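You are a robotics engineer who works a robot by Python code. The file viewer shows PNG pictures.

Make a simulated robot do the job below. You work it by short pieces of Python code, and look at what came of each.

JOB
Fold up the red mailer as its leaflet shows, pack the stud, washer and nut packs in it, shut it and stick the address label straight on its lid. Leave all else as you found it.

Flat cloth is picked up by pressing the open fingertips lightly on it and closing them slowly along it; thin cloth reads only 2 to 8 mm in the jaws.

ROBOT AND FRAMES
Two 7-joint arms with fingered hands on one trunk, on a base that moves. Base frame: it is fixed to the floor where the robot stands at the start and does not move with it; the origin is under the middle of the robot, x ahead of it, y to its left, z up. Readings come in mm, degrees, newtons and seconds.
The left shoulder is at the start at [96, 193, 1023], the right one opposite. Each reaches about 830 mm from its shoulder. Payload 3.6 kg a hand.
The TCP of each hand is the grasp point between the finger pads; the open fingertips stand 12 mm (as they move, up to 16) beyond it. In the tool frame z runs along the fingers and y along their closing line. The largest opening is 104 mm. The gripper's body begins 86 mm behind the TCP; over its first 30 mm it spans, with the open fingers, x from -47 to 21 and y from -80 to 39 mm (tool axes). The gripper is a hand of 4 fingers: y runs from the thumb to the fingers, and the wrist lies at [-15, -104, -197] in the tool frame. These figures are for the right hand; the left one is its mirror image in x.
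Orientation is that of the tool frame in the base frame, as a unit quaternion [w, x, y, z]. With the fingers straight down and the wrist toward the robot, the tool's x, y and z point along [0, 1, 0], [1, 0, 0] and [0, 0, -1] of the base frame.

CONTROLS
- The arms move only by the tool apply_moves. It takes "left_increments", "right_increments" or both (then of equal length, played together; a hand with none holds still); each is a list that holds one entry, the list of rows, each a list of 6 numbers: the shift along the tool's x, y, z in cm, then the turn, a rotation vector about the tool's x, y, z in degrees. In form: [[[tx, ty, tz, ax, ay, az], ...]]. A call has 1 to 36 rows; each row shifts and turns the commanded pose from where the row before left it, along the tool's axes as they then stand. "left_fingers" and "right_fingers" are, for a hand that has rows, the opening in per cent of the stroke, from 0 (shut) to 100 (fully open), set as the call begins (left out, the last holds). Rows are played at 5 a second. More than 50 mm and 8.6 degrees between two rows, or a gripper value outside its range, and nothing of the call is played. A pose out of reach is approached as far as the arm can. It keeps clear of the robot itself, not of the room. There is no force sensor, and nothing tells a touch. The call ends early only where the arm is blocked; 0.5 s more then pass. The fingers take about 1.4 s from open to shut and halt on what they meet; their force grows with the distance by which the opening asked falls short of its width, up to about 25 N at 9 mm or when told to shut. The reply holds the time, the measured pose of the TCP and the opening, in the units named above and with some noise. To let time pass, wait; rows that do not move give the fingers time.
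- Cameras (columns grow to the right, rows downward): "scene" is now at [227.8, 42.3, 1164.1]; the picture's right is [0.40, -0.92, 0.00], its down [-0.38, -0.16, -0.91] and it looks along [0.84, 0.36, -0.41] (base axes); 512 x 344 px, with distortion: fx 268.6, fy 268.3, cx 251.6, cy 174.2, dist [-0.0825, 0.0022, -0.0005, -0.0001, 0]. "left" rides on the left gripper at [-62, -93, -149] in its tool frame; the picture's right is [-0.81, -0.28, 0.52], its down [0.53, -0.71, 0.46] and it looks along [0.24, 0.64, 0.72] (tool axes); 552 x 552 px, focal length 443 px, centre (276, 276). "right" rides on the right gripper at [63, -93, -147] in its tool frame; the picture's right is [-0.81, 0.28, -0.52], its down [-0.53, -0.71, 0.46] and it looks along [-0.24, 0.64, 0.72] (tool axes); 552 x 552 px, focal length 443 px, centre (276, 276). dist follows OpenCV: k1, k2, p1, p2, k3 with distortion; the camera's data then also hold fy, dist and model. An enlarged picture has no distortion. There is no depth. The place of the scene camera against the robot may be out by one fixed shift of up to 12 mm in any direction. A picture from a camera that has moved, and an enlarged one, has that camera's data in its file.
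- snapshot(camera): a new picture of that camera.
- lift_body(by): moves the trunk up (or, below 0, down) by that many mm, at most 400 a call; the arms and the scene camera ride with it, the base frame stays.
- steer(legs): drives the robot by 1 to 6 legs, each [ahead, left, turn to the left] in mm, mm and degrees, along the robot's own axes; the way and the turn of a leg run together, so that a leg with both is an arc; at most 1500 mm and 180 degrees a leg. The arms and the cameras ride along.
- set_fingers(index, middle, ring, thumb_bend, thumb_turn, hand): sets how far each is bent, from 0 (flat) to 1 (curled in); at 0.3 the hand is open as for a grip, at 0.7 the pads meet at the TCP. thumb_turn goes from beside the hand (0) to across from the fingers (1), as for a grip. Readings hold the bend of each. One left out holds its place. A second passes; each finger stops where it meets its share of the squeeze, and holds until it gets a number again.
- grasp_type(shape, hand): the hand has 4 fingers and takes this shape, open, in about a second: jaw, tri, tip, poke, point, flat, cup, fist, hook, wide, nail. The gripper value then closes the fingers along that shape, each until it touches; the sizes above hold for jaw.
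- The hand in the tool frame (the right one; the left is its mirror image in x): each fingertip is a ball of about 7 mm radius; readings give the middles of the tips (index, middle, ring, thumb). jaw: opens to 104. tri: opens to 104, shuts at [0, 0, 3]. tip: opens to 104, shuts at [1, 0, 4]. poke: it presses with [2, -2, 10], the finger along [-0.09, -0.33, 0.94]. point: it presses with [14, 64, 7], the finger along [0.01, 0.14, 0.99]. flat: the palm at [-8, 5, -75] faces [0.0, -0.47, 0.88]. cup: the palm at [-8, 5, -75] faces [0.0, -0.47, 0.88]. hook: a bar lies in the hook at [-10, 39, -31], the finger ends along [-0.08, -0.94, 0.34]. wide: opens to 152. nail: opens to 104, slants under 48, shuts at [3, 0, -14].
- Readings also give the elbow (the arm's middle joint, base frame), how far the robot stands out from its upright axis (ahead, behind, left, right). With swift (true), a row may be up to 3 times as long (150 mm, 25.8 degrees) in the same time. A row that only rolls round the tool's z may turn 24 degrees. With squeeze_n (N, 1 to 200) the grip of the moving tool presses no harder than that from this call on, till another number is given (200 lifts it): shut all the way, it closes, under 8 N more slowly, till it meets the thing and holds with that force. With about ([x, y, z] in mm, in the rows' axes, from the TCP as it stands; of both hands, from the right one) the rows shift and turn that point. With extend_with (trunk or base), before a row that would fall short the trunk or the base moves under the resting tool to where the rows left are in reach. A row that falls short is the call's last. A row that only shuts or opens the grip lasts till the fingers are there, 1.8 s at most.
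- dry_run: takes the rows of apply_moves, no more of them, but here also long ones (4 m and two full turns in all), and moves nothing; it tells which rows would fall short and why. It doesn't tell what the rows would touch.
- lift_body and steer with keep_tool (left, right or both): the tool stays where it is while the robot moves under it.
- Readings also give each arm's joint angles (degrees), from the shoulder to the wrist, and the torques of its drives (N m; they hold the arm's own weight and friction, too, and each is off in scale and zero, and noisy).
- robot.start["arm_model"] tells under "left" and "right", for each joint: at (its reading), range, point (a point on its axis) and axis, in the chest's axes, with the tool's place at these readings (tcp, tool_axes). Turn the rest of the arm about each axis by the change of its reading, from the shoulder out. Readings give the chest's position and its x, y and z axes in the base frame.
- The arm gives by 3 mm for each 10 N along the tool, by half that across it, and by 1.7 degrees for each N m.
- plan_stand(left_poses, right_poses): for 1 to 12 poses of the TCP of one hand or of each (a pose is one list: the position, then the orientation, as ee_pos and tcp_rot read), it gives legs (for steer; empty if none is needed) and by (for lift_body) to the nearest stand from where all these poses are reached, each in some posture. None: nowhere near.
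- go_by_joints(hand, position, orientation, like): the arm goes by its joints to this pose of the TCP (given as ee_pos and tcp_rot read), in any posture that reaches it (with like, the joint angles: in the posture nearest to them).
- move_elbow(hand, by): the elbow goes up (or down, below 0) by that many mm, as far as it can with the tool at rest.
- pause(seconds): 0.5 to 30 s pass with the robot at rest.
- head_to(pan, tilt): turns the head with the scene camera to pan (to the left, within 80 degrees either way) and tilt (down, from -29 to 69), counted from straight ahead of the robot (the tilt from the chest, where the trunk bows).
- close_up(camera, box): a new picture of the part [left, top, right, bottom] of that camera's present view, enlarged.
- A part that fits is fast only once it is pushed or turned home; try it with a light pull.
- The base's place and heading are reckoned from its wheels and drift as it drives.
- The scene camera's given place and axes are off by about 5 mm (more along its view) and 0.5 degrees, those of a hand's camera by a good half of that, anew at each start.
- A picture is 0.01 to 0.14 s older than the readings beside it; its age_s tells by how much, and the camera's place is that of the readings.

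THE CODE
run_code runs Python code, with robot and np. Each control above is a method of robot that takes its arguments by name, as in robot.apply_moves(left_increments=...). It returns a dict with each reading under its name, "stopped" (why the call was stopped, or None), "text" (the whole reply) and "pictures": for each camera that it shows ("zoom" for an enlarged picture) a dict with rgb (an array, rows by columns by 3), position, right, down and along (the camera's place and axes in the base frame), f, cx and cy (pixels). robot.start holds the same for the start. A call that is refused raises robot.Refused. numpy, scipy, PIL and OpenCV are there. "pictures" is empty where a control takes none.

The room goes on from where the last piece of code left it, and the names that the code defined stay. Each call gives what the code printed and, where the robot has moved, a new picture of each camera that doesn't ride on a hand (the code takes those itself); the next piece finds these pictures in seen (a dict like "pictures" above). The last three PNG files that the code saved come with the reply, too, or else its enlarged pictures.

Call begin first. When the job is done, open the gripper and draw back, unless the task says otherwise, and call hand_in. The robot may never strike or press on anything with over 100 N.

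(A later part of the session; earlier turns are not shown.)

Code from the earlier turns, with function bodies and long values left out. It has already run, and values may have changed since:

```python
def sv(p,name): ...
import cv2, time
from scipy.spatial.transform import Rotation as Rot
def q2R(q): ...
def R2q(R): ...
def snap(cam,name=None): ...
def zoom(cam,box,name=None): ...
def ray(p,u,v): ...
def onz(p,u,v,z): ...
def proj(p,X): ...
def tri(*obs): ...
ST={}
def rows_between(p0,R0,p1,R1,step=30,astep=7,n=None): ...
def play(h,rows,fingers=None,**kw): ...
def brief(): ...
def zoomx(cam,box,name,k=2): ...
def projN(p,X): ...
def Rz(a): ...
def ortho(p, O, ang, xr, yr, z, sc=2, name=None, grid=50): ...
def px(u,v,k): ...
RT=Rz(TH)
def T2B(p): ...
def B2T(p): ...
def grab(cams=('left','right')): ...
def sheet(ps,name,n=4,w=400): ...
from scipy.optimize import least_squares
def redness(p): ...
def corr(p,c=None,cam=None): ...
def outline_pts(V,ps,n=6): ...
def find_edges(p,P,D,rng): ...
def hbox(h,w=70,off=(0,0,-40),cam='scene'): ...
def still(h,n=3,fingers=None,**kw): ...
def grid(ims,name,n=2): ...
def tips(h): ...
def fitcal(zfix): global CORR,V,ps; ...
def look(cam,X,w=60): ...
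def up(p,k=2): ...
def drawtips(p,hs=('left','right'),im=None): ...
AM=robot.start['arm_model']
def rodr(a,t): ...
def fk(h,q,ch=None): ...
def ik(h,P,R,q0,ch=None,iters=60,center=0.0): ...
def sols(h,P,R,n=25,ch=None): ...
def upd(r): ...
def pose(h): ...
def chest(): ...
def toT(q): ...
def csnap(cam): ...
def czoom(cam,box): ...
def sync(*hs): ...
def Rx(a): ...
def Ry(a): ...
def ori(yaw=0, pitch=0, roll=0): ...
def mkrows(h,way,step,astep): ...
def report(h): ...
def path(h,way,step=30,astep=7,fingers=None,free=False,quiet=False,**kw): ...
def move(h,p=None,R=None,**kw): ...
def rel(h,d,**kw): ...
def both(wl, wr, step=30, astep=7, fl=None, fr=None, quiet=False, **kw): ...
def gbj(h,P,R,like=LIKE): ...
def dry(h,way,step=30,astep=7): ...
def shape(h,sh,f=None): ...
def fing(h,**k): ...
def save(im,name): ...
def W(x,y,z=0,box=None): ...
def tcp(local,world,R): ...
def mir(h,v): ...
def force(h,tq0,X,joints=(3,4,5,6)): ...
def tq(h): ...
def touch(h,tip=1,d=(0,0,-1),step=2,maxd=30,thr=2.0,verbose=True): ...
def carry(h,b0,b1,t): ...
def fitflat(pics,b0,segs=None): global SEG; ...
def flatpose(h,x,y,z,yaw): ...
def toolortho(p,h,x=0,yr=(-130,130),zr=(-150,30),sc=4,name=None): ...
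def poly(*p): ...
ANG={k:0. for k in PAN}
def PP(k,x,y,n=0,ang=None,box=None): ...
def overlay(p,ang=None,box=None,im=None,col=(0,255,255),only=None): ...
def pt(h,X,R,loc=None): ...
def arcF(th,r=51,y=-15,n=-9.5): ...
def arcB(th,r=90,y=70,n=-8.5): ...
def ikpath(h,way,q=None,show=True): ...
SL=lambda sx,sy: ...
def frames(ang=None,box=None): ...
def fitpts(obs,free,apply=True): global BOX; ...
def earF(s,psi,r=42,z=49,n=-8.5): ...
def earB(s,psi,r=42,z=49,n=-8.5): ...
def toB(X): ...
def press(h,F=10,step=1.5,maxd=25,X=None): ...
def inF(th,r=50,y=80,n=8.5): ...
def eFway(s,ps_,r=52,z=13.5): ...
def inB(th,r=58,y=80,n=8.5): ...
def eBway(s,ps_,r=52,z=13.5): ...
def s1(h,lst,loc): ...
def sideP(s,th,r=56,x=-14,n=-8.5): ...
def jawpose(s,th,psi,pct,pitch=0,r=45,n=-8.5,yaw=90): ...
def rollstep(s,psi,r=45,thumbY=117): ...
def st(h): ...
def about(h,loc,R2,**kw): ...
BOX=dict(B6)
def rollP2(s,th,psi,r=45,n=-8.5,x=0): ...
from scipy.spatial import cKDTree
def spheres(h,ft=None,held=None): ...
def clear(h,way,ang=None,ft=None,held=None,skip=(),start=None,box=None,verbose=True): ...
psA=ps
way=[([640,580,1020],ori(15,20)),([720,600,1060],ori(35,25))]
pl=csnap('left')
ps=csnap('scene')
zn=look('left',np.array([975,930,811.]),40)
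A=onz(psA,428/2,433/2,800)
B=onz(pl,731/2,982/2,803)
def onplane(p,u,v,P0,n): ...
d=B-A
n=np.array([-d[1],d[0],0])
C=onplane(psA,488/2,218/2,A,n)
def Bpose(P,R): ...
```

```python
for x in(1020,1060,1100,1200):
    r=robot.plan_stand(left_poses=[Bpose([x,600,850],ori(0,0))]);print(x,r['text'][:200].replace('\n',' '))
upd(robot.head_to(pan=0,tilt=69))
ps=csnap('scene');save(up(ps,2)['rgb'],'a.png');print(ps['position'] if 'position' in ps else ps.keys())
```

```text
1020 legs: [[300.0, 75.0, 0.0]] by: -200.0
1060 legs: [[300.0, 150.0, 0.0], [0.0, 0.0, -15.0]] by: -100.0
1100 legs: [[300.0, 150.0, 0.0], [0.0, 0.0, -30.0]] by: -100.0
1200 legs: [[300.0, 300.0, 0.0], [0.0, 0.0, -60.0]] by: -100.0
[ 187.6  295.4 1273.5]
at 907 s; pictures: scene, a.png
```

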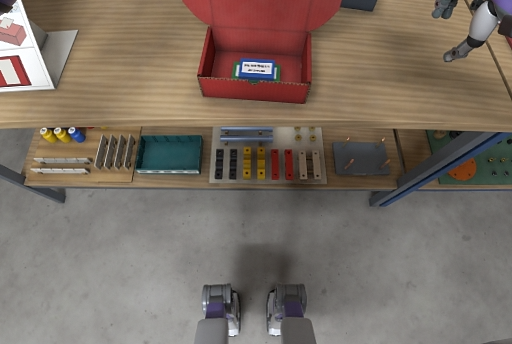

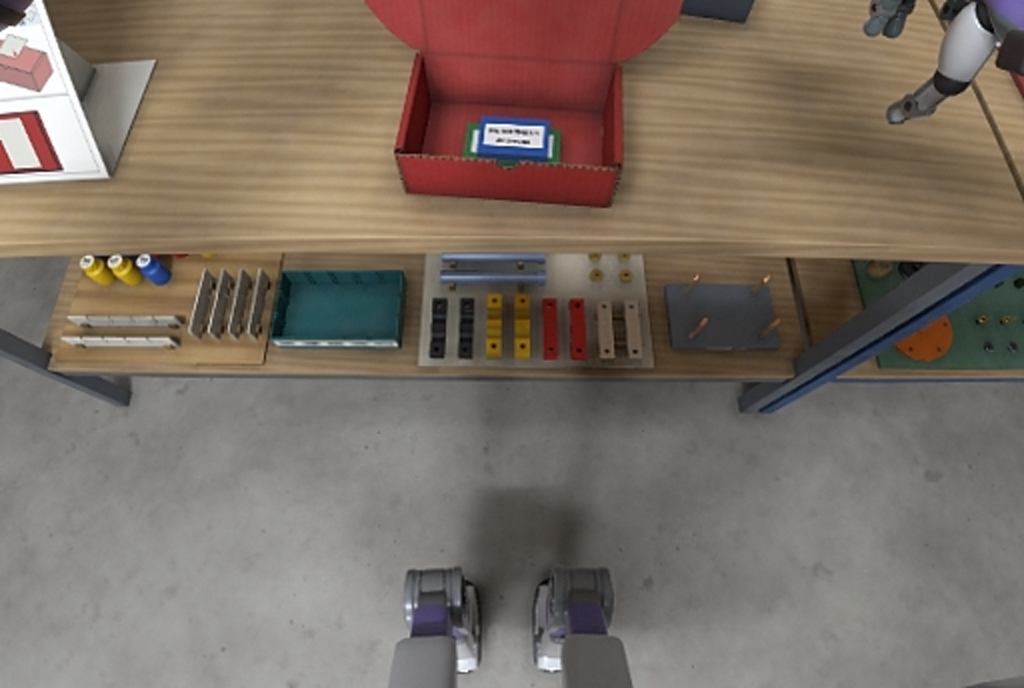

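```python
for h in('left','right'):
    p,R_,pts,axs,_=fk(h,ST[h+'_joint angles']);print(h,[(R_.T@(x-p)).round(0) for x in pts[4:]])
print('knee',onz(ps,215,285,400),onz(ps,215,285,300),'shelf',onz(ps,256,189,250),'leg foot',onz(ps,62,200,0),onz(ps,375,205,0),'edge',onz(ps,256,123,800))
LF=np.array([[590+145*s,y,800+267*s] for s in np.linspace(0,1,30) for y in np.linspace(742,1156,60)]+[[735+45*s,y,1067-267*s] for s in np.linspace(0,1,20) for y in np.linspace(742,1156,60)])
LT=cKDTree(LF)
def armS(h,q,ch=None):
    p,R_,pts,axs,_=fk(h,q,ch);S=[]
    for s in np.linspace(0,1,10): S.append([*(pts[1]+(pts[3]-pts[1])*s),58])
    for s in np.linspace(0,1,12): S.append([*(pts[3]+(pts[5]-pts[3])*s),62 if s<.8 else 50])
    S.append([*pts[6],55]);Sh,_=spheres(h);S+=np.c_[Sh[:,:3]@R_.T+p,Sh[:,3]].tolist()
    return np.array(S)
def lclear(h,q,ch=None):
    S=armS(h,q,ch);return (LT.query(S[:,:3])[0]-S[:,3]).min()
cp,cR=chest();bc=np.array([45,295,0.]);print(cp)
rng=np.random.default_rng(0);res=[]
for h,yaws in(('left',(-12,-102)),('right',(-12,78))):
  for yaw in yaws:
    for by in (600,750,900,1050,1200):
      for dz in (0,90):
        ch=(cp+[290-20*(dz>0),by-295,dz],cR);best=None
        for k in range(8):
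            q0=np.array(ST[h+'_joint angles'])+rng.normal(0,25,7)*(k>0)
            q,e,a,el=ik(h,np.array([974,930,812.]),ori(yaw,0),q0,ch,iters=40)
            if e<2 and a<1:
                c=lclear(h,q,ch)
                if best is None or c>best[0]: best=(round(c),q.round(0),el.round(0))
        if best and best[0]>-10: print(h,yaw,by,dz,best)
```

```text
left [array([ 190., -177., -147.]), array([  15., -104., -197.]), array([  15.,  -71., -153.])]
right [array([-161., -229., -237.]), array([ -15., -105., -197.]), array([ -15.,  -71., -153.])]
knee [163.9 410.  400. ] [161.2 423.1 300. ] shelf [519.9 277.8 250. ] leg foot [ 548.3 1269.7    0. ] [ 510.  -314.9    0. ] edge [483.3 285.  800. ]
[  90.3  293.1 1202.7]
at 907 s; pictures: none, as the robot has not moved
```

```python
from scipy.optimize import minimize
def lfd(S):
    # analytic distance to the leaflet (two plates)
    out=[]
    for a,b in(((590,800),(735,1067)),((735,1067),(780,800))):
        a=np.array(a,float);b=np.array(b,float);P=S[:,[0,2]];t=np.clip((P-a)@(b-a)/((b-a)@(b-a)),0,1)
        d=np.linalg.norm(P-(a+t[:,None]*(b-a)),axis=1);dy=np.maximum(0,np.maximum(742-S[:,1],S[:,1]-1156));out.append(np.hypot(d,dy)-S[:,3])
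    return np.minimum(*out)
def solve(h,yaw,dz,fwd=290,rollmax=0,by0=900,hd0=0):
    lo,hi=np.array(AM[h]['range']).T
    def un(x):
        Rh=Rz(x[8]);return x[:7],(Rh@(cp-bc)+bc+[fwd-20*(dz>0),x[7]*10-295,dz],Rh@cR),ori(yaw,0,x[9])
    def res(x):
        q,ch,Rg=un(x);p,R_=fk(h,q,ch)[:2];d=lfd(armS(h,q,ch))
        return np.r_[(p-[974,930,812])*3,np.degrees(Rot.from_matrix(Rg.T@R_).as_rotvec())*6,np.maximum(0,70-d)*0.3]
    best=None
    for k in range(3):
        x0=np.r_[np.clip(np.array([90,50,-20*k,50,20,-50,30.])*([1,1,1,1,1,1,1]),lo+6,hi-6),by0/10,hd0,0]
        o=least_squares(res,x0,bounds=(np.r_[lo+5,40,-25,-rollmax-.01],np.r_[hi-5,130,25,rollmax+.01]),max_nfev=40)
        if best is None or o.cost<best.cost: best=o
    q,ch,Rg=un(best.x);p,R_,pts=fk(h,q,ch)[:3]
    print(h,yaw,dz,'clear',round(lfd(armS(h,q,ch)).min()),'err',np.linalg.norm(p-[974,930,812]).round(1),best.x.round(0),'el',pts[3].round(0),'sh',pts[1].round(0))
import time;t=time.time()
for h,yaw,by0 in(('left',-12,750),('right',-12,1100),('right',78,900),('left',78,500)):
    for dz in(0,90):
        solve(h,yaw,dz,by0=by0,rollmax=20)
print(time.time()-t)
```

```text
left -12 0 clear 46 err 0.6 [ 124.   30. -142.   84.   45.  -30.  111.  102.  -25.   -9.] el [ 786. 1177. 1209.] sh [ 473. 1171. 1194.]
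left -12 90 clear 36 err 1.1 [ 108.   41. -142.   69.  159.    8.  -10.   92.  -25.  -20.] el [ 753. 1137. 1225.] sh [ 453. 1069. 1284.]
right -12 0 clear 46 err 0.6 [ 124.   30. -142.   85.   62.  -63.  104.   97.   25.  -17.] el [ 787.  813. 1209.] sh [ 474.  821. 1194.]
right -12 90 clear 41 err 0.8 [ 110.   33. -142.   72.   53.  -50.  106.  103.   25.  -14.] el [ 762.  849. 1235.] sh [ 454.  877. 1284.]
right 78 0 clear 64 err 0.1 [ 121.   32. -141.   71.  159.  -15.  -67.   84.   25.   -7.] el [ 787.  672. 1196.] sh [ 474.  690. 1194.]
right 78 90 clear 45 err 0.8 [ 103.   33. -129.   57.  159.  -14.  -83.   88.   25.  -12.] el [ 756.  705. 1204.] sh [ 454.  733. 1284.]
left 78 0 clear 62 err 0.1 [ 121.   34. -142.   69.   90.  -76.  137.   80.  -25.    5.] el [ 785.  972. 1195.] sh [ 473.  943. 1194.]
left 78 90 clear 54 err 0.4 [ 106.   35. -142.   53.   87.  -62.  133.   72.  -25.    2.] el [ 756.  911. 1216.] sh [ 453.  869. 1284.]
29.951768398284912
at 907 s; pictures: none, as the robot has not moved
```

```python
upd(robot.head_to(pan=0,tilt=45))
wl=[([640,600,1130],ori(15,35)),([620,600,1200],ori(10,50))]
wr=[([560,20,1120],ori(0,35)),([650,60,1180],ori(0,50))]
clear('left',wl);clear('right',wr);dry('left',wl);dry('right',wr)
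both(wl,wr,fl=40,fr=70)
for h in('left','right'):
    S=armS(h,ST[h+'_joint angles']);print(h,'lowest',(S[:,2]-S[:,3]).min(),RT.T@np.array(ST[h+'_elbow']))
for hd in(10,18):
  for rm in (0,8):
    lo,hi=np.array(AM['right']['range']).T
    def un(x):
        Rh=Rz(hd);return x[:7],(Rh@(cp-bc)+bc+[285,x[7]*10-295,0],Rh@cR),ori(-8,0,-rm)
    def res(x):
        q,ch,Rg=un(x);p,R_=fk('right',q,ch)[:2];d=lfd(armS('right',q,ch))
        return np.r_[(p-[974,930,812])*3,np.degrees(Rot.from_matrix(Rg.T@R_).as_rotvec())*6,np.maximum(0,70-d)*0.3]
    o=least_squares(res,[124,30,-138,85,62,-63,104,97],bounds=(np.r_[lo+6,40],np.r_[hi-6,130]),max_nfev=40)
    q,ch,Rg=un(o.x);print(hd,rm,o.x.round(0),lfd(armS('right',q,ch)).min(),fk('right',q,ch)[2][3])
```

```text
left clear [(137.0, 'cam', 'tuck', 0.0), (223.5, 'th', 'wL', 0.0)]
right clear [(156.8, 'f0', 'wR', 0.0), (165.4, 'th', 'tuck', 1.0)]
every row is in reach
left fingertips at the last pose, as now bent (base frame): [[477.0, 739.0, 1225.0], [470.0, 755.0, 1225.0], [396.0, 739.0, 1231.0], [429.0, 728.0, 1170.0]]
every row is in reach
right fingertips at the last pose, as now bent (base frame): [[637.0, 235.0, 1205.0], [642.0, 218.0, 1206.0], [575.0, 185.0, 1211.0], [594.0, 215.0, 1150.0]]
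left at [ 620.7  598.7 1199.5] err [ 0.7 -1.3 -0.5] ang 0.4 q [ 77  70 -35 129  16 -67  64] w 42.3
right at [ 651.8   61.9 1178.3] err [ 1.8  1.9 -1.7] ang 0.1 q [ 84  61 -46 124  13 -61  64] w 74.8
left lowest 1074.8940780399298 [ 222.8  771.9 1135.8]
right lowest 1061.399946027319 [ 259.1 -162.2 1124. ]
10 0 [ 123.   18. -141.   78.   60.  -42.  105.   97.] 21.54248928809693 [ 737.9  765.3 1208.8]
10 8 [ 123.   18. -141.   77.   62.  -48.   98.  100.] 22.40990804928714 [ 737.9  794.1 1207.8]
18 0 [ 124.   24. -141.   83.   57.  -46.  111.   93.] 32.50315288336539 [ 762.6  750.9 1211.3]
18 8 [ 124.   24. -141.   82.   60.  -52.  104.   96.] 33.58073986508086 [ 762.7  779.4 1210.5]
at 910 s; pictures: scene
```

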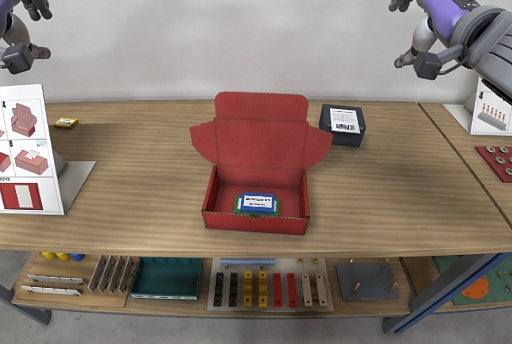

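```python
cp,cR=chest()
lo,hi=np.array(AM['right']['range']).T
def fixq3(Rg,ch,q3,q0,P=(974,930,812)):
    def res(x):
        q=np.r_[x[:2],q3,x[2:]];p,R_=fk('right',q,ch)[:2]
        return np.r_[(p-P),np.degrees(Rot.from_matrix(Rg.T@R_).as_rotvec())*2]
    o=least_squares(res,np.clip(np.r_[q0[:2],q0[3:]],np.r_[lo[:2],lo[3:]]+3,np.r_[hi[:2],hi[3:]]-3),bounds=(np.r_[lo[:2],lo[3:]]+2,np.r_[hi[:2],hi[3:]]-2),max_nfev=40)
    return np.r_[o.x[:2],q3,o.x[2:]],np.sqrt(2*o.cost)
for hd,by in((20,750),(20,800),(20,850),(30,750),(30,800),(30,850)):
    Rh=Rz(hd);ch=(Rh@(cp-bc)+bc+[285,by-295,0],Rh@cR)
    for q3 in(-100,-120,-138):
        q,e=fixq3(ori(78,0),ch,q3,[110,35,q3,70,130,-25,-60])
        print(hd,by,q.round(0),round(e,1),round(lfd(armS('right',q,ch)).min()),fk('right',q,ch)[2][3].round(0))
```

```text
20 750 [ 100.   10. -100.   31.  124.  -43.  -54.] 0.0 10 [ 745.  666. 1106.]
20 750 [ 105.    8. -120.   31.  148.  -40.  -60.] 0.0 13 [ 747.  673. 1122.]
20 750 [ 111.    6. -138.   38.  162.  -32.  -59.] 8.2 23 [ 751.  680. 1149.]
20 800 [ 101.   21. -100.   46.  121.  -41.  -51.] 0.0 24 [ 757.  654. 1112.]
20 800 [ 108.   19. -120.   46.  145.  -35.  -59.] 0.0 31 [ 762.  666. 1138.]
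20 800 [ 115.   15. -138.   49.  162.  -29.  -63.] 7.1 40 [ 764.  684. 1168.]
20 850 [ 101.   30. -100.   54.  120.  -40.  -52.] 0.0 24 [ 757.  657. 1117.]
20 850 [ 109.   27. -120.   54.  143.  -34.  -61.] 0.0 34 [ 764.  671. 1147.]
20 850 [ 117.   23. -138.   57.  162.  -28.  -67.] 6.4 47 [ 768.  692. 1178.]
30 750 [ 101.   31. -100.   54.  115.  -36.  -41.] 0.0 56 [ 784.  628. 1117.]
30 750 [ 109.   29. -120.   54.  138.  -30.  -50.] 0.0 60 [ 789.  642. 1147.]
30 750 [ 116.   24. -138.   55.  162.  -25.  -60.] 2.9 62 [ 790.  663. 1174.]
30 800 [ 100.   40. -100.   62.  115.  -35.  -42.] 0.0 56 [ 784.  631. 1122.]
30 800 [ 110.   37. -120.   62.  136.  -29.  -51.] 0.0 62 [ 791.  646. 1154.]
30 800 [ 118.   32. -138.   62.  162.  -24.  -65.] 1.7 68 [ 794.  669. 1183.]
30 850 [ 100.   48. -100.   67.  117.  -35.  -46.] 0.0 49 [ 778.  640. 1128.]
30 850 [ 110.   45. -120.   67.  137.  -29.  -55.] 0.0 59 [ 787.  654. 1159.]
30 850 [ 119.   40. -138.   67.  162.  -24.  -71.] 0.7 68 [ 792.  677. 1187.]
at 910 s; pictures: none, as the robot has not moved
```

```python
def basepose():
    x,y,hd=ST['robot x, y, heading'];p=RT.T@np.array([x,y,0.]);return p[0],p[1],hd-14.5
def goto(x,y,hd=None):
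    x0,y0,h0=basepose();d=Rz(-h0)@np.array([x-x0,y-y0,0]);legs=[]
    if np.linalg.norm(d)>2: legs.append([float(d[0]),float(d[1]),0.])
    if hd is not None and abs(hd-h0)>.5: legs.append([0.,0.,float(hd-h0)])
    r=upd(robot.steer(legs=legs));sync();print(r['stopped'],np.round(basepose(),1));return r
print(basepose())
goto(45,790,32)
goto(200,790)
upd(robot.head_to(pan=-15,tilt=50))
ps=csnap('scene');im=overlay(up(ps,2))
for X in([590,747,800],[734,741,1067],[739,1156,1067],[780,740,803]):
    u,v=proj(up(ps,2),np.array(X,float));cv2.circle(im,(int(u),int(v)),5,(255,0,255),1)
save(im,'a.png');print(ST['stands out'])
```

```text
(np.float64(44.66576664496663), np.float64(295.3233300808072), 0.09999999999999964)
None [ 45.2 789.5  33.1]
None [202.8 791.5  33.5]
[649.0, 260.0, 555.0, 531.0]
at 920 s; pictures: scene, a.png
```

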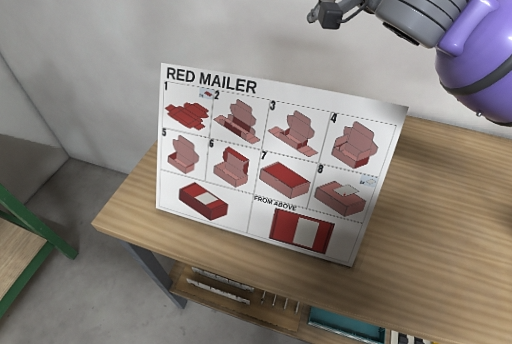

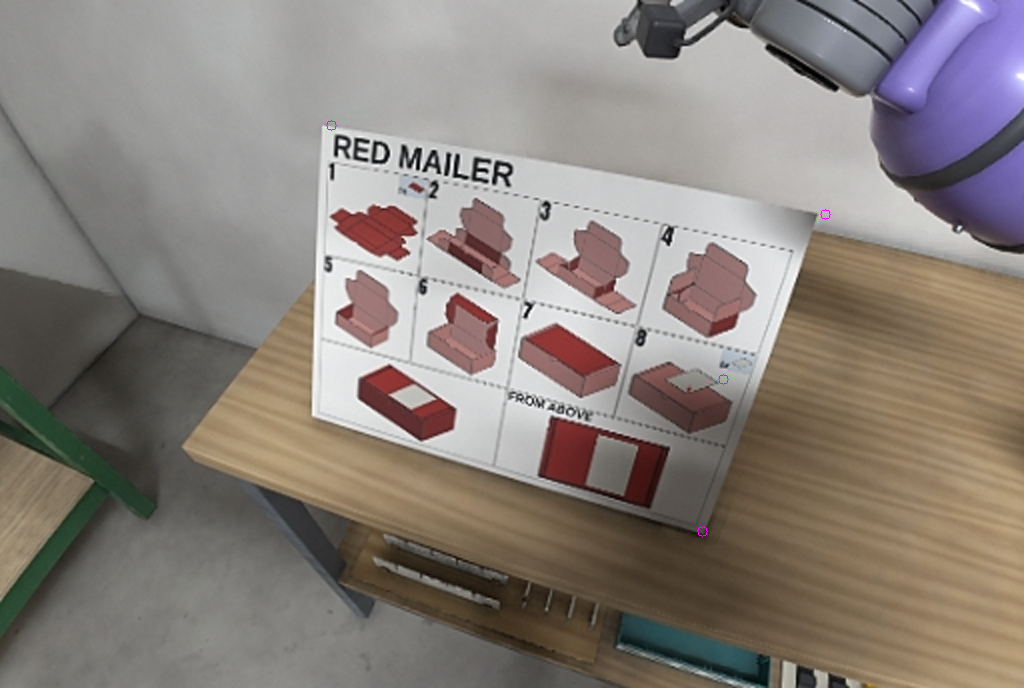

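```python
z1=czoom('scene',[245,160,385,270]);z2=czoom('scene',[150,130,290,240])
def rect(z,pts,w,h):
    p0=ps;out=[]
    H=cv2.getPerspectiveTransform(np.float32(pts),np.float32([[0,0],[w,0],[w,h],[0,h]]));return cv2.warpPerspective(z['rgb'],H,(w,h),flags=cv2.INTER_CUBIC)
z0=czoom('scene',[262,195,345,262])
grid([up(z1,2)['rgb'],up(z2,2)['rgb']],'b.png',1)
save(up(z0,2)['rgb'],'a.png')
upd(robot.head_to(pan=-30,tilt=69));save(up(csnap('scene'),2)['rgb'],'c.png')
```

```text
at 921 s; pictures: scene, b.png, a.png, c.png
```

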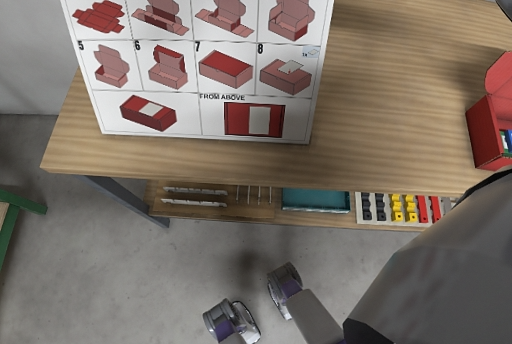

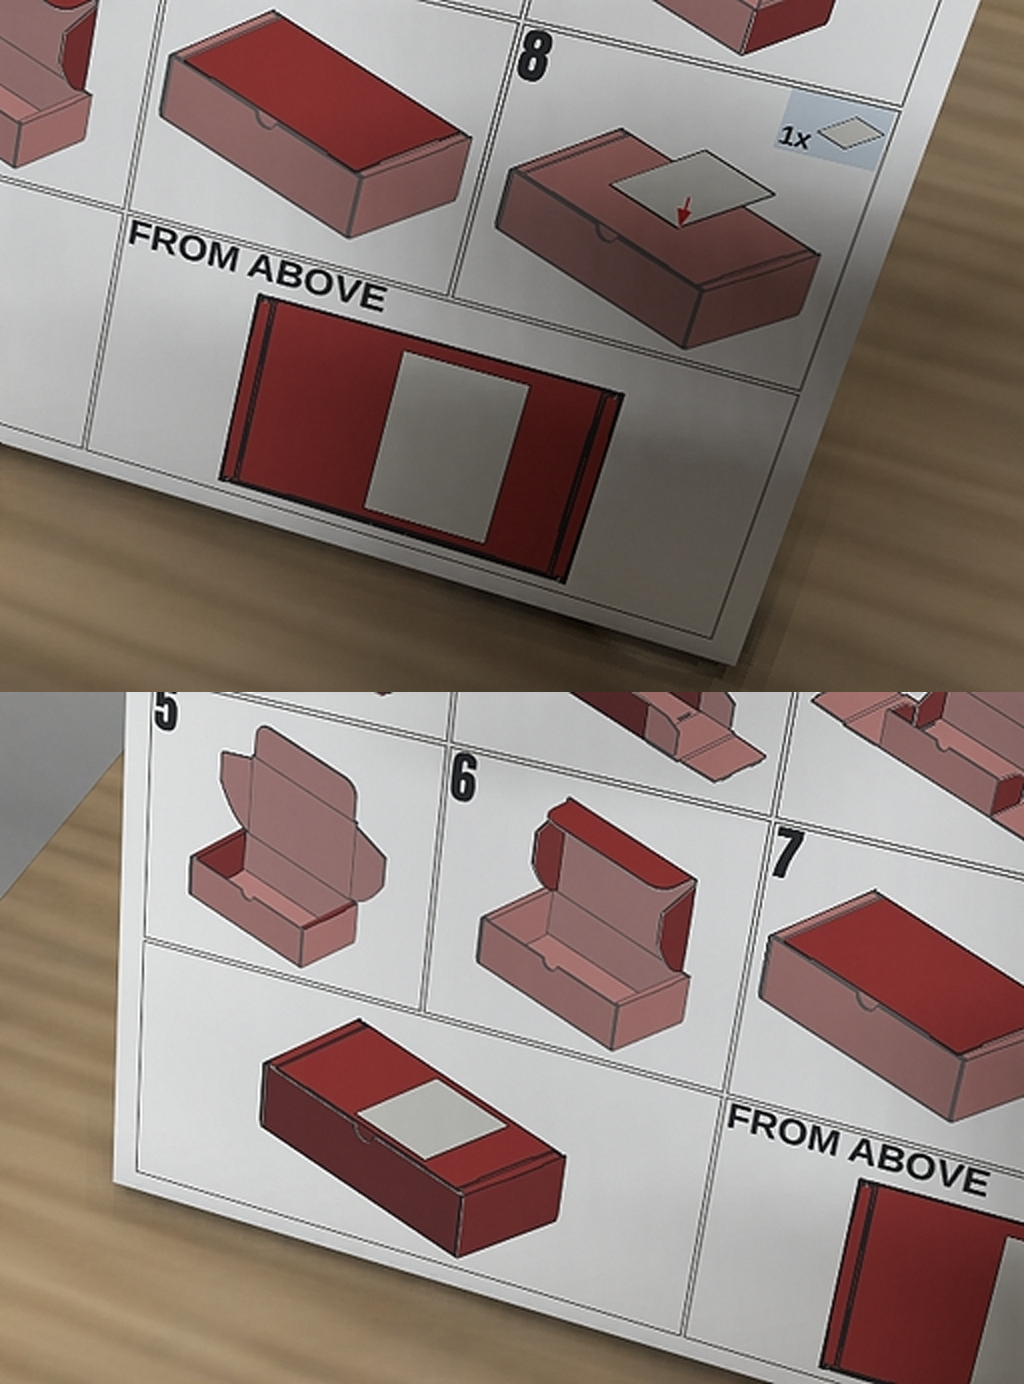

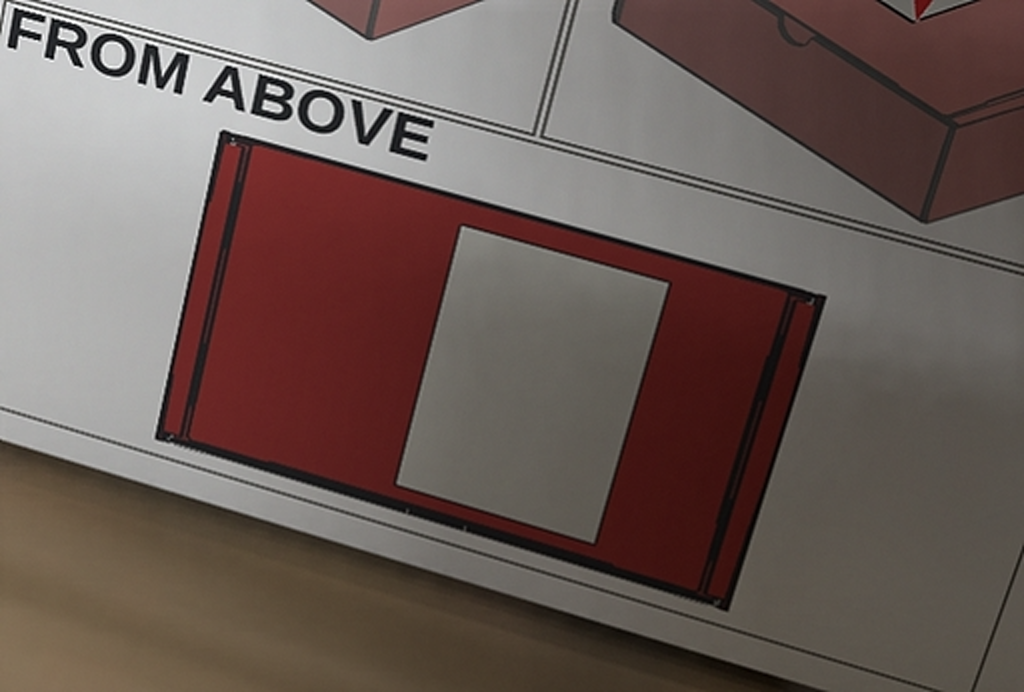

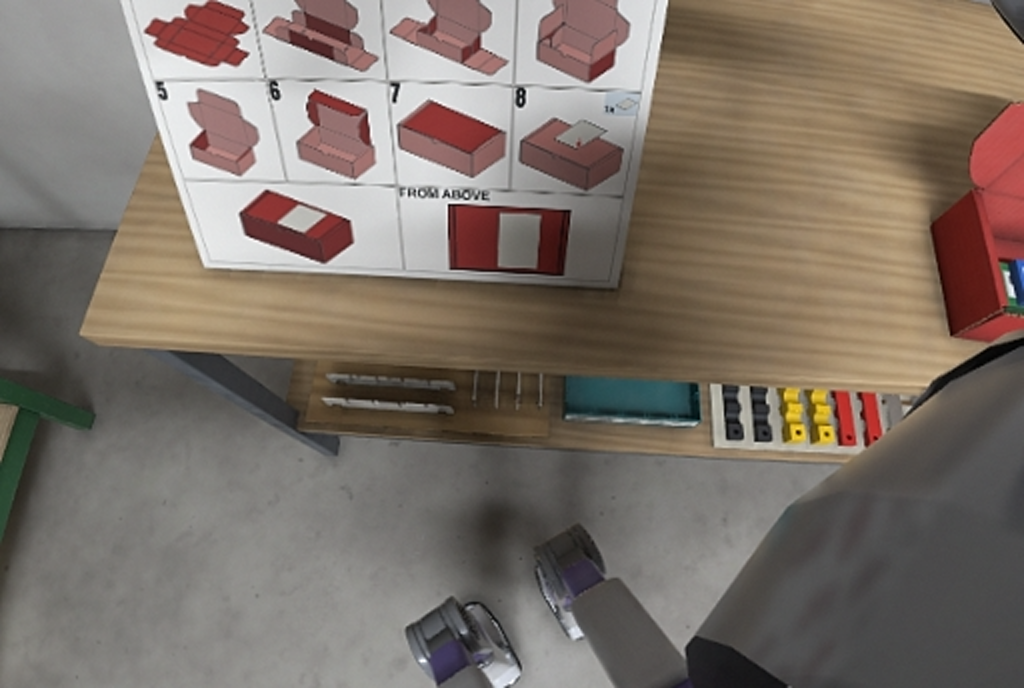

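```python
H=cv2.getPerspectiveTransform(np.float32([(221,131),(826,296),(727,610),(157,438)]),np.float32([(68,109.5),(68,-109.5),(-68,-109.5),(-68,109.5)]))
L=cv2.perspectiveTransform(np.float32([[(460,225),(669,283),(596,544),(397,483)]]),H)[0];print(L,L.mean(0))
cp,cR=chest()
for bx in(290,305,320):
    ch=(cp+[bx-202.8,0,0],cR)
    for q3 in(-80,-100,-120):
        q,e=fixq3(ori(78,0),ch,q3,[110,35,q3,70,130,-25,-60])
        print(bx,q.round(0),round(e,1),round(lfd(armS('right',q,ch)).min()),fk('right',q,ch)[2][3].round(0))
psk=csnap('scene');print([onz(psk,290,265,z) for z in(300,400,500)])
```

```text
[[ 56.7  17.8]
 [ 56.5 -57.7]
 [-56.9 -58.4]
 [-56.3  17.1]] [  0.  -20.3]
290 [ 92.  38. -80.  49. 108. -46. -49.] 0.0 15 [ 747.  656. 1094.]
290 [ 100.   38. -100.   49.  126.  -40.  -54.] 0.0 22 [ 755.  661. 1120.]
290 [ 108.   36. -120.   49.  148.  -35.  -63.] 0.0 30 [ 760.  673. 1144.]
305 [ 91.  41. -80.  56. 104. -44. -44.] 0.0 33 [ 761.  639. 1094.]
305 [ 100.   41. -100.   56.  121.  -37.  -48.] 0.0 40 [ 770.  645. 1123.]
305 [ 109.   39. -120.   56.  142.  -31.  -57.] 0.0 47 [ 776.  659. 1151.]
320 [ 90.  44. -80.  62. 100. -43. -39.] 0.0 48 [ 775.  625. 1093.]
320 [ 100.   44. -100.   62.  116.  -35.  -43.] 0.0 56 [ 785.  632. 1125.]
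320 [ 110.   41. -120.   62.  137.  -28.  -52.] 0.0 62 [ 791.  647. 1155.]
[array([379.4, 716.5, 300. ]), array([374.7, 729.6, 400. ]), array([369.9, 742.8, 500. ])]
at 921 s; pictures: none, as the robot has not moved
```

```python
goto(318,790)
upd(robot.head_to(pan=-15,tilt=30))
ps=csnap('scene');im=up(ps,2)['rgb'].copy()
for X in([590,747,800],[734,741,1067],[739,1156,1067],[780,740,803]):
    u,v=proj(up(ps,2),np.array(X,float));cv2.circle(im,(int(u),int(v)),5,(255,0,255),1)
save(im,'a.png')
print(pose('right'),lfd(armS('right',ST['right_joint angles'])).min())
way=[([960,920,1130],ori(55,30)),([974,930,1050],ori(78,15)),([974,930,960],ori(78,0)),([974,930,880],ori(78,0)),([974,930,812],ori(78,0))]
q=np.array(ST['right_joint angles'])
for w in way:
    q=ikpath('right',[w],q);print('   leaflet',lfd(armS('right',q)).min())
dry('right',way);
```

```text
None [319.4 789.   33.1]
(array([ 953.1,  931. , 1178.8]), array([[-0.6,  0.5,  0.6],
       [ 0.8,  0.4,  0.4],
       [ 0. ,  0.8, -0.6]])) 70.7031194292249
[ 89.  65. -47. 108.  65. -47.  20.] 0.0 0.0 [ 747.9  511.4 1146.9]
   leaflet 121.09432547267448
[ 89.  51. -43.  81.  91. -64. -27.] 0.0 0.0 [ 769.8  579.  1118.1]
   leaflet 96.54506878283277
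[ 88.  44. -48.  73.  80. -70. -27.] 0.0 0.0 [ 773.2  617.  1101. ]
   leaflet 60.347336337782664
[ 80.  41. -47.  69.  78. -63. -32.] 0.0 0.0 [ 760.   622.6 1064.8]
   leaflet 41.03948810692155
[ 74.  36. -43.  61.  75. -59. -40.] 0.0 0.0 [ 745.7  639.5 1034.2]
   leaflet 19.70866968861364
every row is in reach
right fingertips at the last pose, as now bent (base frame): [[700.0, 1187.0, 807.0], [717.0, 1189.0, 807.0], [735.0, 1139.0, 866.0], [712.0, 1100.0, 808.0]]
at 925 s; pictures: scene, a.png
```

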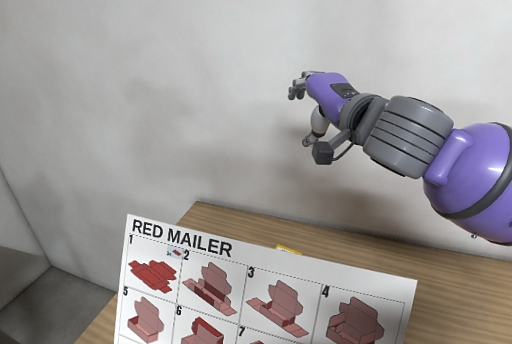

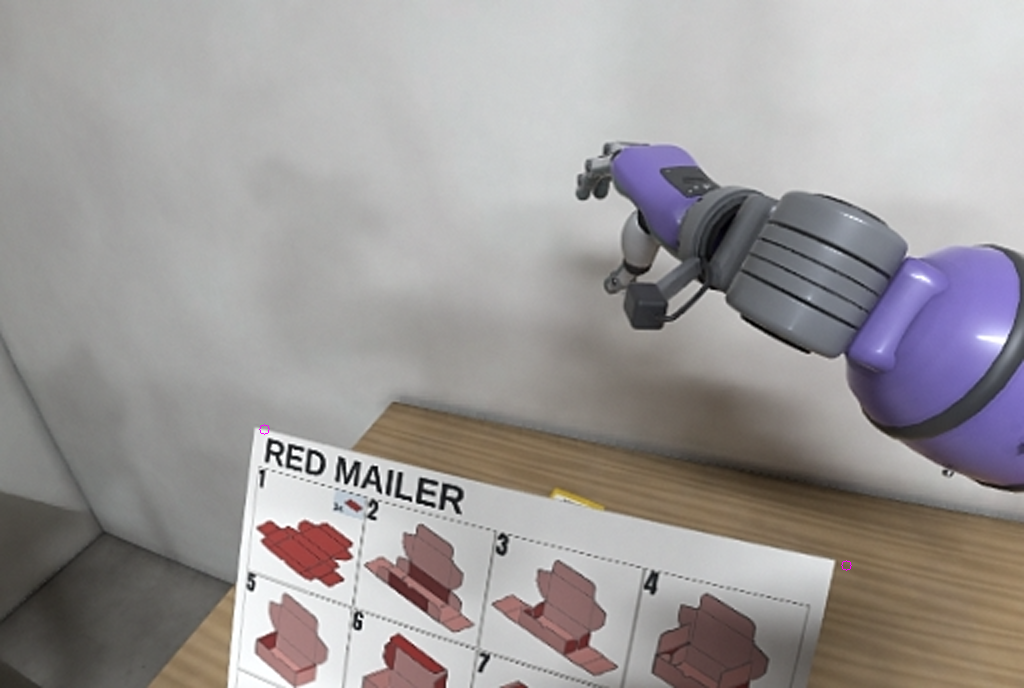

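```python
def lc(): print('  leaflet',round(lfd(armS('right',ST['right_joint angles'])).min()),'elbow',(RT.T@np.array(ST['right_elbow'])).round(0))
path('right',way[:2],fingers=92);lc()
upd(robot.move_elbow(hand='right',by=50));lc()
move('right',*way[2]);lc()
move('right',[974,930,900],ori(78,0),free=True);lc()
pr=csnap('right');save(pr['rgb'],'a.png')
ortho(pr,(0,0),0,(915,1045),(870,1000),812,4,'o1.png',20);
```

```text
right at [ 974.8  932.3 1049.7] err [ 0.8  2.3 -0.3] ang 0.2 q [ 96  55 -56  81  98 -57 -27] w 95.8
  leaflet 113 elbow [ 773.  565. 1146.]
  leaflet 134 elbow [ 774.  558. 1187.]
right at [973.5 930.2 958.8] err [-0.5  0.2 -1.2] ang 0.4 q [110  50 -89  73 104 -52 -28] w 95.8
  leaflet 103 elbow [ 783.  601. 1174.]
right at [973.9 928.3 899.6] err [-0.1 -1.7 -0.4] ang 0.4 q [105  49 -92  70 106 -46 -32] w 95.8
  leaflet 81 elbow [ 783.  606. 1152.]
at 930 s; pictures: scene, a.png, o1.png
```

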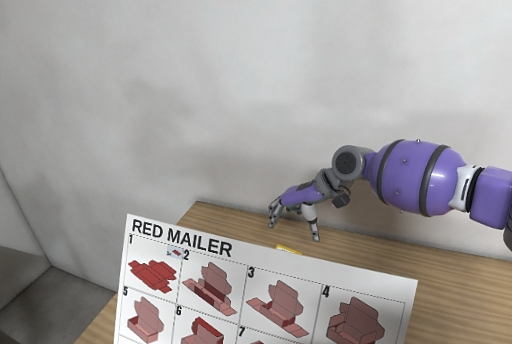

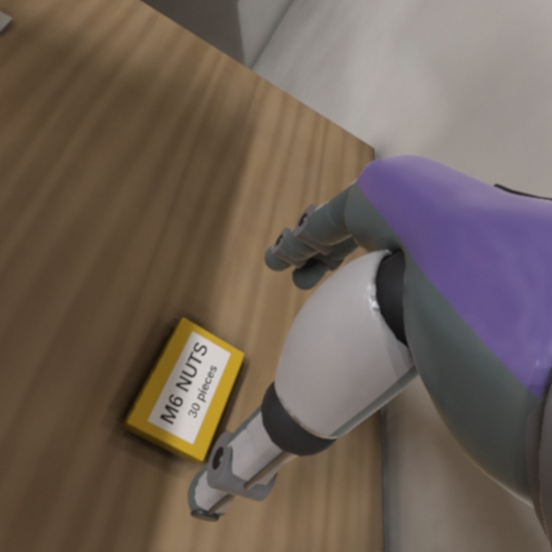

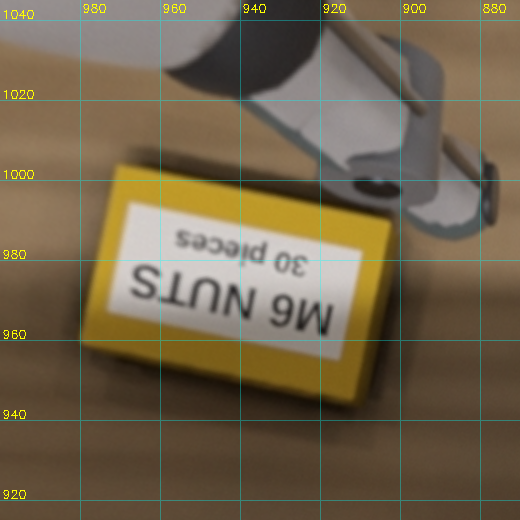

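```python
move('right',[974.5,941,850],ori(78,0),free=True);lc()
upd(robot.move_elbow(hand='right',by=25));lc()
move('right',[974.5,941,828],ori(78,0),free=True);lc()
move('right',[974.5,941,812.5],ori(78,0),step=8);lc();print(tips('right'))
still('right',8,0,squeeze_n=9);report('right');zp=pose('right')[0][2]
p1=csnap('right')
rel('right',[0,0,30],step=10);rel('right',[0,0,60]);lc()
p2=csnap('right');grid([p1['rgb'],p2['rgb']],'a.png',2)
```

```text
right at [974.2 940.3 850.2] err [-0.3 -0.7  0.2] ang 0.2 q [100  44 -90  64 106 -42 -36] w 95.8
  leaflet 57 elbow [ 782.  628. 1125.]
  leaflet 65 elbow [ 788.  634. 1151.]
right at [975.1 941.8 826.4] err [ 0.6  0.8 -1.6] ang 0.2 q [ 103   42 -103   61  118  -36  -42] w 95.8
  leaflet 53 elbow [ 784.  645. 1136.]
right at [974.9 941.9 812.5] err [0.4 0.9 0. ] ang 0.2 q [ 101   41 -101   59  118  -35  -44] w 95.8
  leaflet 46 elbow [ 782.  646. 1127.]
[[976.9 997.7 807.8]
 [994.7 994.3 808.8]
 [998.7 930.  868.1]
 [963.6 888.2 809.8]]
right at [973.6 941.3 811.1] err [-0.9  0.3 -1.4] ang 0.2 q [ 101   41 -102   59  118  -35  -43] w 65.5
right at [974.  942.9 842.8] err [-0.5  1.9  0.3] ang 0.1 q [ 106   43 -105   63  118  -36  -40] w 66.0
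right at [974.2 942.2 901.7] err [-0.3  1.2 -0.8] ang 0.1 q [ 113   46 -105   69  114  -40  -33] w 66.0
  leaflet 85 elbow [ 788.  622. 1176.]
at 939 s; pictures: scene, a.png
```

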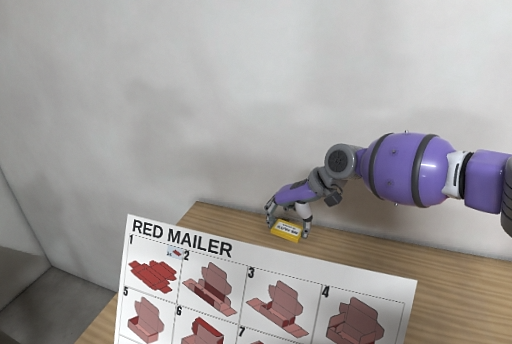

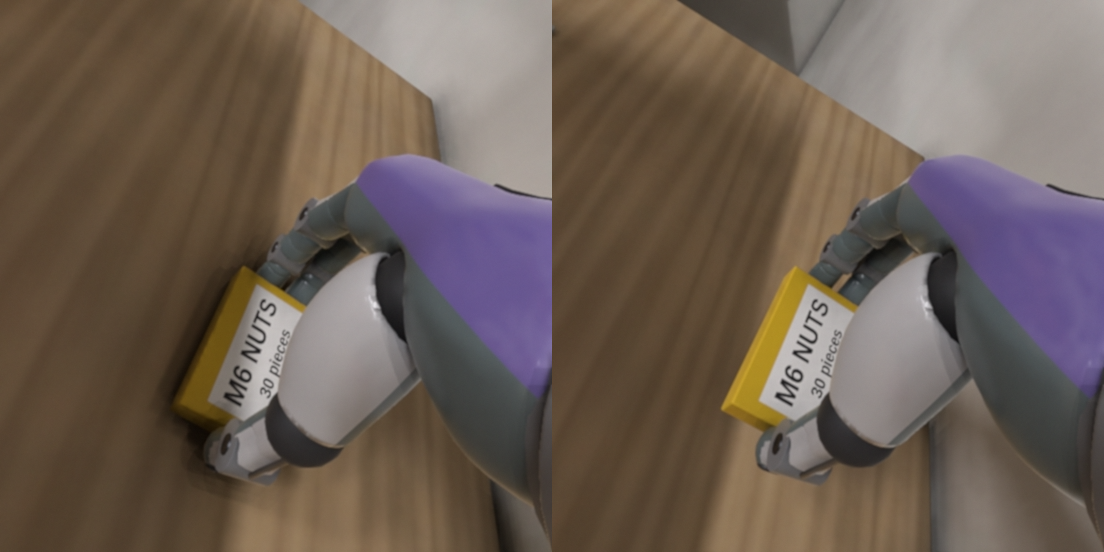

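```python
z=look('scene',pose('right')[0],35);z2=look('right',pose('right')[0],130)
print(tips('right'))
grid([z['rgb'],z2['rgb']],'a.png',2)
```

```text
[[974.1 983.9 897.3]
 [991.4 979.2 897.9]
 [997.7 932.7 966.6]
 [966.4 902.9 899.4]]
at 939 s; pictures: a.png
```

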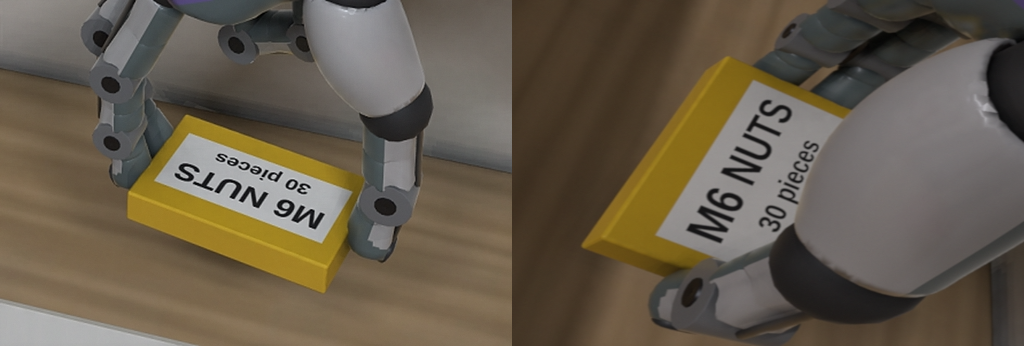

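```python
way=[([974,930,1050],ori(78,10)),([955,900,1150],ori(62,28))]
q=np.array(ST['right_joint angles'])
for w in way:
    q=ikpath('right',[w],q);print('   leaflet',lfd(armS('right',q)).min())
path('right',way,step=25);lc()
for h in('left','right'):
    S=armS(h,ST[h+'_joint angles']);S=S[S[:,0]+S[:,3]>560];print(h,'lowest',(S[:,2]-S[:,3]).min())
print(ST['right_grip_width'])
```

```text
[ 97.  52. -53.  79.  92. -65. -25.] 0.0 0.0 [ 776.9  584.8 1142.5]
   leaflet 105.75238997090173
[ 86.  65. -37. 104.  81. -53.   3.] 0.0 0.0 [ 746.1  509.7 1144.4]
   leaflet 141.70974738031154
right at [ 954.   900.1 1148.9] err [-1.   0.1 -1.1] ang 0.5 q [ 138   73 -102  104   94  -32    4] w 65.1
  leaflet 169 elbow [ 729.  482. 1237.]
left lowest 1168.7353314489944
right lowest 1119.9722280953795
65.1
at 942 s; pictures: scene
```

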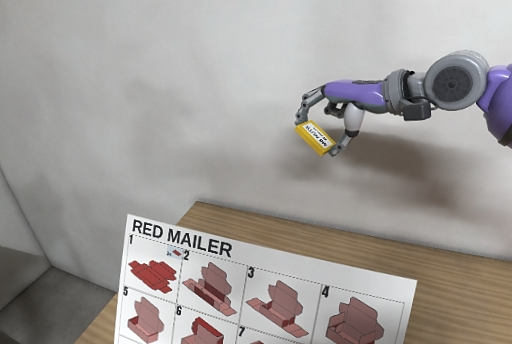

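```python
goto(45,790,-5.4)
goto(48,336)
upd(robot.head_to(pan=0,tilt=47))
report('right')
z=look('scene',W(0,0,110),110);zz=up(z,2);save(overlay(zz),'a.png')
```

```text
None [ 38.1 794.8  -6. ]
None [ 48.2 341.3  -6.4]
right at [ 608.5   21.  1149.4] err [ 0.3 -0.3 -0.2] ang 0.0 q [ 138   73 -102  104   95  -32    4] w 65.2
at 951 s; pictures: scene, a.png
```

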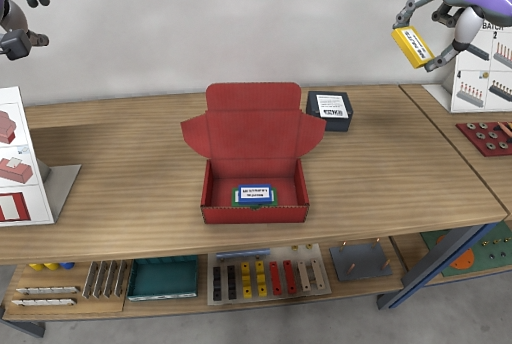

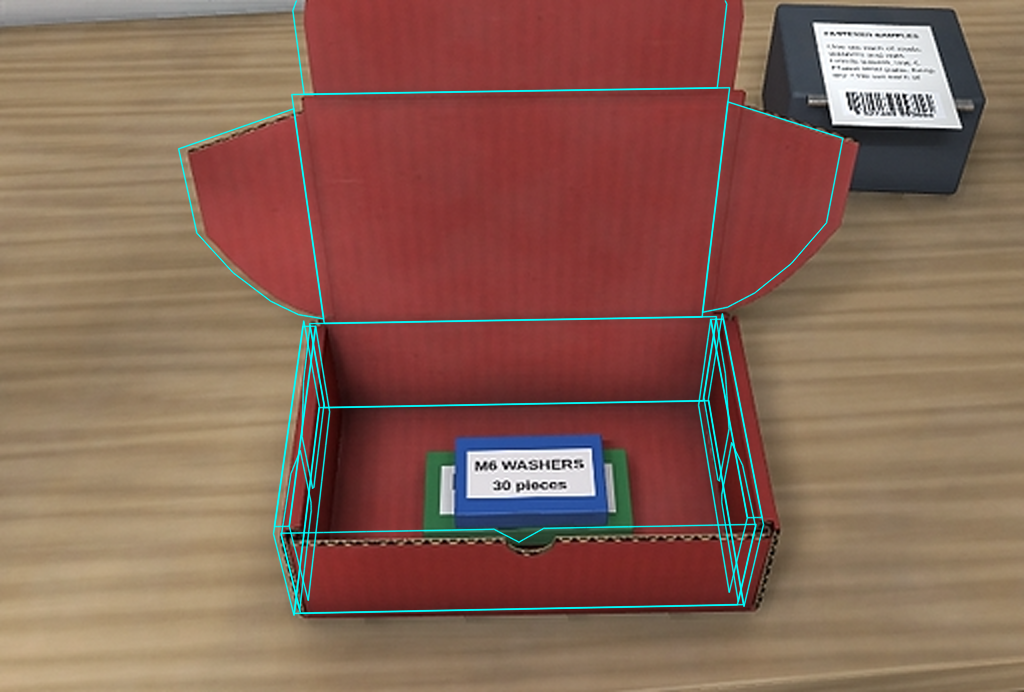

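```python
ANG['front']=87;ANG['back']=88;ANG['lid']=-3
obs=[(zz,'base',-66.5,108,303,616),(zz,'base',-66.5,-108,757,609),(zz,'lid',261,97.5,301,96),(zz,'lid',261,-97.5,745,91),(zz,'wL',234.5,152.7,189,154),(zz,'wR',234.5,-152.7,858,144),(zz,'front',-131,11,508,540),(zz,'front',-131,-11,554,540)]
fitpts(obs,['box','lid','front'])
save(overlay(zz),'a.png')
print([toB(onz(zz,u,v,825.5)) for u,v in((456,439),(602,436),(455,514),(607,511))])
R=ori(BOX['a']+82,0)
way=[(W(-40,-170,190),ori(BOX['a']+60,10)),(W(-20,-30,130),R),(W(0,0,110),R),(W(0,0,38),R)]
clear('right',way,held=(45,70,6));dry('right',way);ikpath('right',way);
```

```text
{'lid': -1.5, 'front': 86.7} {'c': [604.0, 277.7], 'a': -5.6} res [1.7 1.8 3.5 2.  2.2 1.8 2.2 2. ]
[array([23.2, 36. , 25.5]), array([ 23.6, -39.2,  25.5]), array([-25. ,  35.7,  25.5]), array([-24.6, -38.5,  25.5])]
right clear [(77.2, 'held', 'wR', 0.94), (47.0, 'palm', 'tuck', 1.0), (25.8, 'palm', 'tuck', 1.0), (21.4, 'palm', 'lid', 1.0)]
every row is in reach
right fingertips at the last pose, as now bent (base frame): [[507.0, 459.0, 834.0], [524.0, 459.0, 834.0], [541.0, 416.0, 903.0], [516.0, 379.0, 835.0]]
[ 88.  61. -59. 104.  98. -56. -27.] 0.0 0.0 [ 222.4 -134.4 1127.8]
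[ 89.  30. -61.  85.  87. -72. -38.] 0.0 0.0 [ 336.1  -18.2 1081.8]
[ 88.  22. -61.  76.  84. -71. -41.] 0.0 0.0 [ 351.9   17.7 1072.2]
[ 82.  20. -60.  69.  81. -66. -48.] 0.0 0.0 [ 340.2   33.3 1038.2]
at 951 s; pictures: scene, a.png
```

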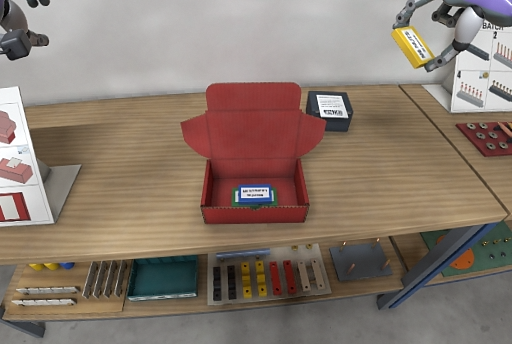

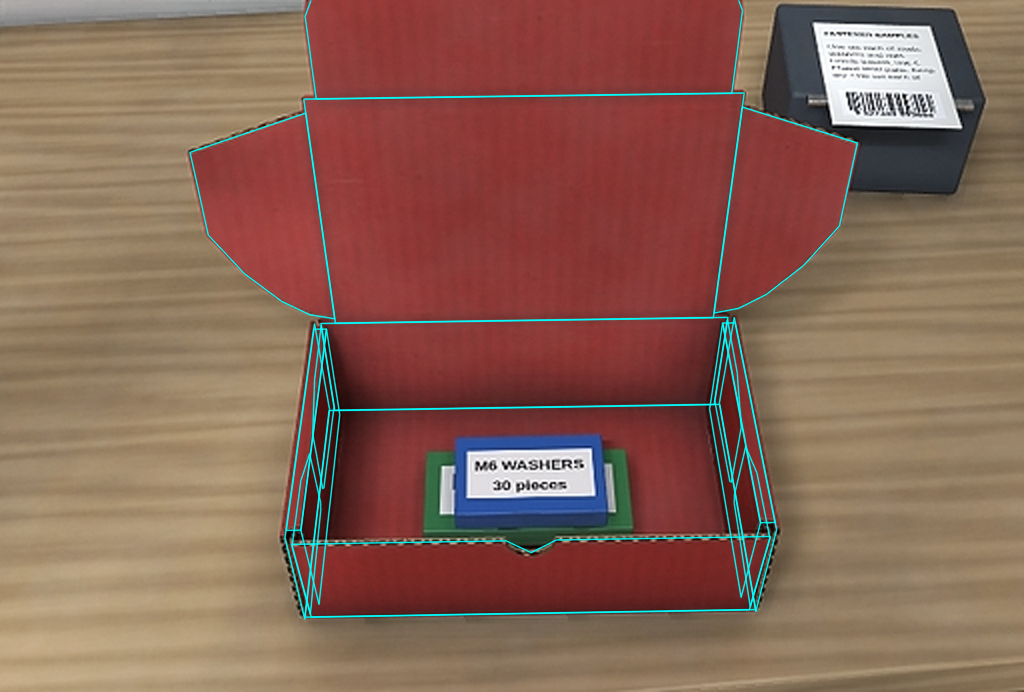

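```python
R=ori(BOX['a']+80,0)
way=[(W(-40,-170,190),ori(BOX['a']+60,10)),(W(-20,-30,130),R),(W(-1,-1,110),R)]
path('right',way,free=True)
move('right',W(-1,-1,55),R,step=18,free=True)
p1=look('scene',W(0,0,40),70)
move('right',W(-1,-1,37),R,step=6)
p2=look('scene',W(0,0,40),70)
still('right',3,78,squeeze_n=200)
move('right',W(-8,-1,115),R,step=20)
p3=look('scene',W(0,0,40),70)
grid([p1['rgb'],p2['rgb'],p3['rgb']],'a.png',3)
```

```text
right at [602.6 275.1 910.7] err [-0.3 -1.7  0.7] ang 0.3 q [ 113   26 -102   76  116  -46  -43] w 65.1
right at [602.4 277.7 856.3] err [-0.5  0.9  1.3] ang 0.2 q [ 107   24 -103   72  115  -43  -48] w 65.1
right at [602.5 276.3 839.9] err [-0.5 -0.6  2.9] ang 0.1 q [ 105   24 -103   70  115  -42  -49] w 64.6
right at [597.7 277.3 914.8] err [ 1.7 -0.2 -0.2] ang 0.2 q [ 115   27 -104   79  116  -45  -41] w 80.6
at 960 s; pictures: scene, a.png
```

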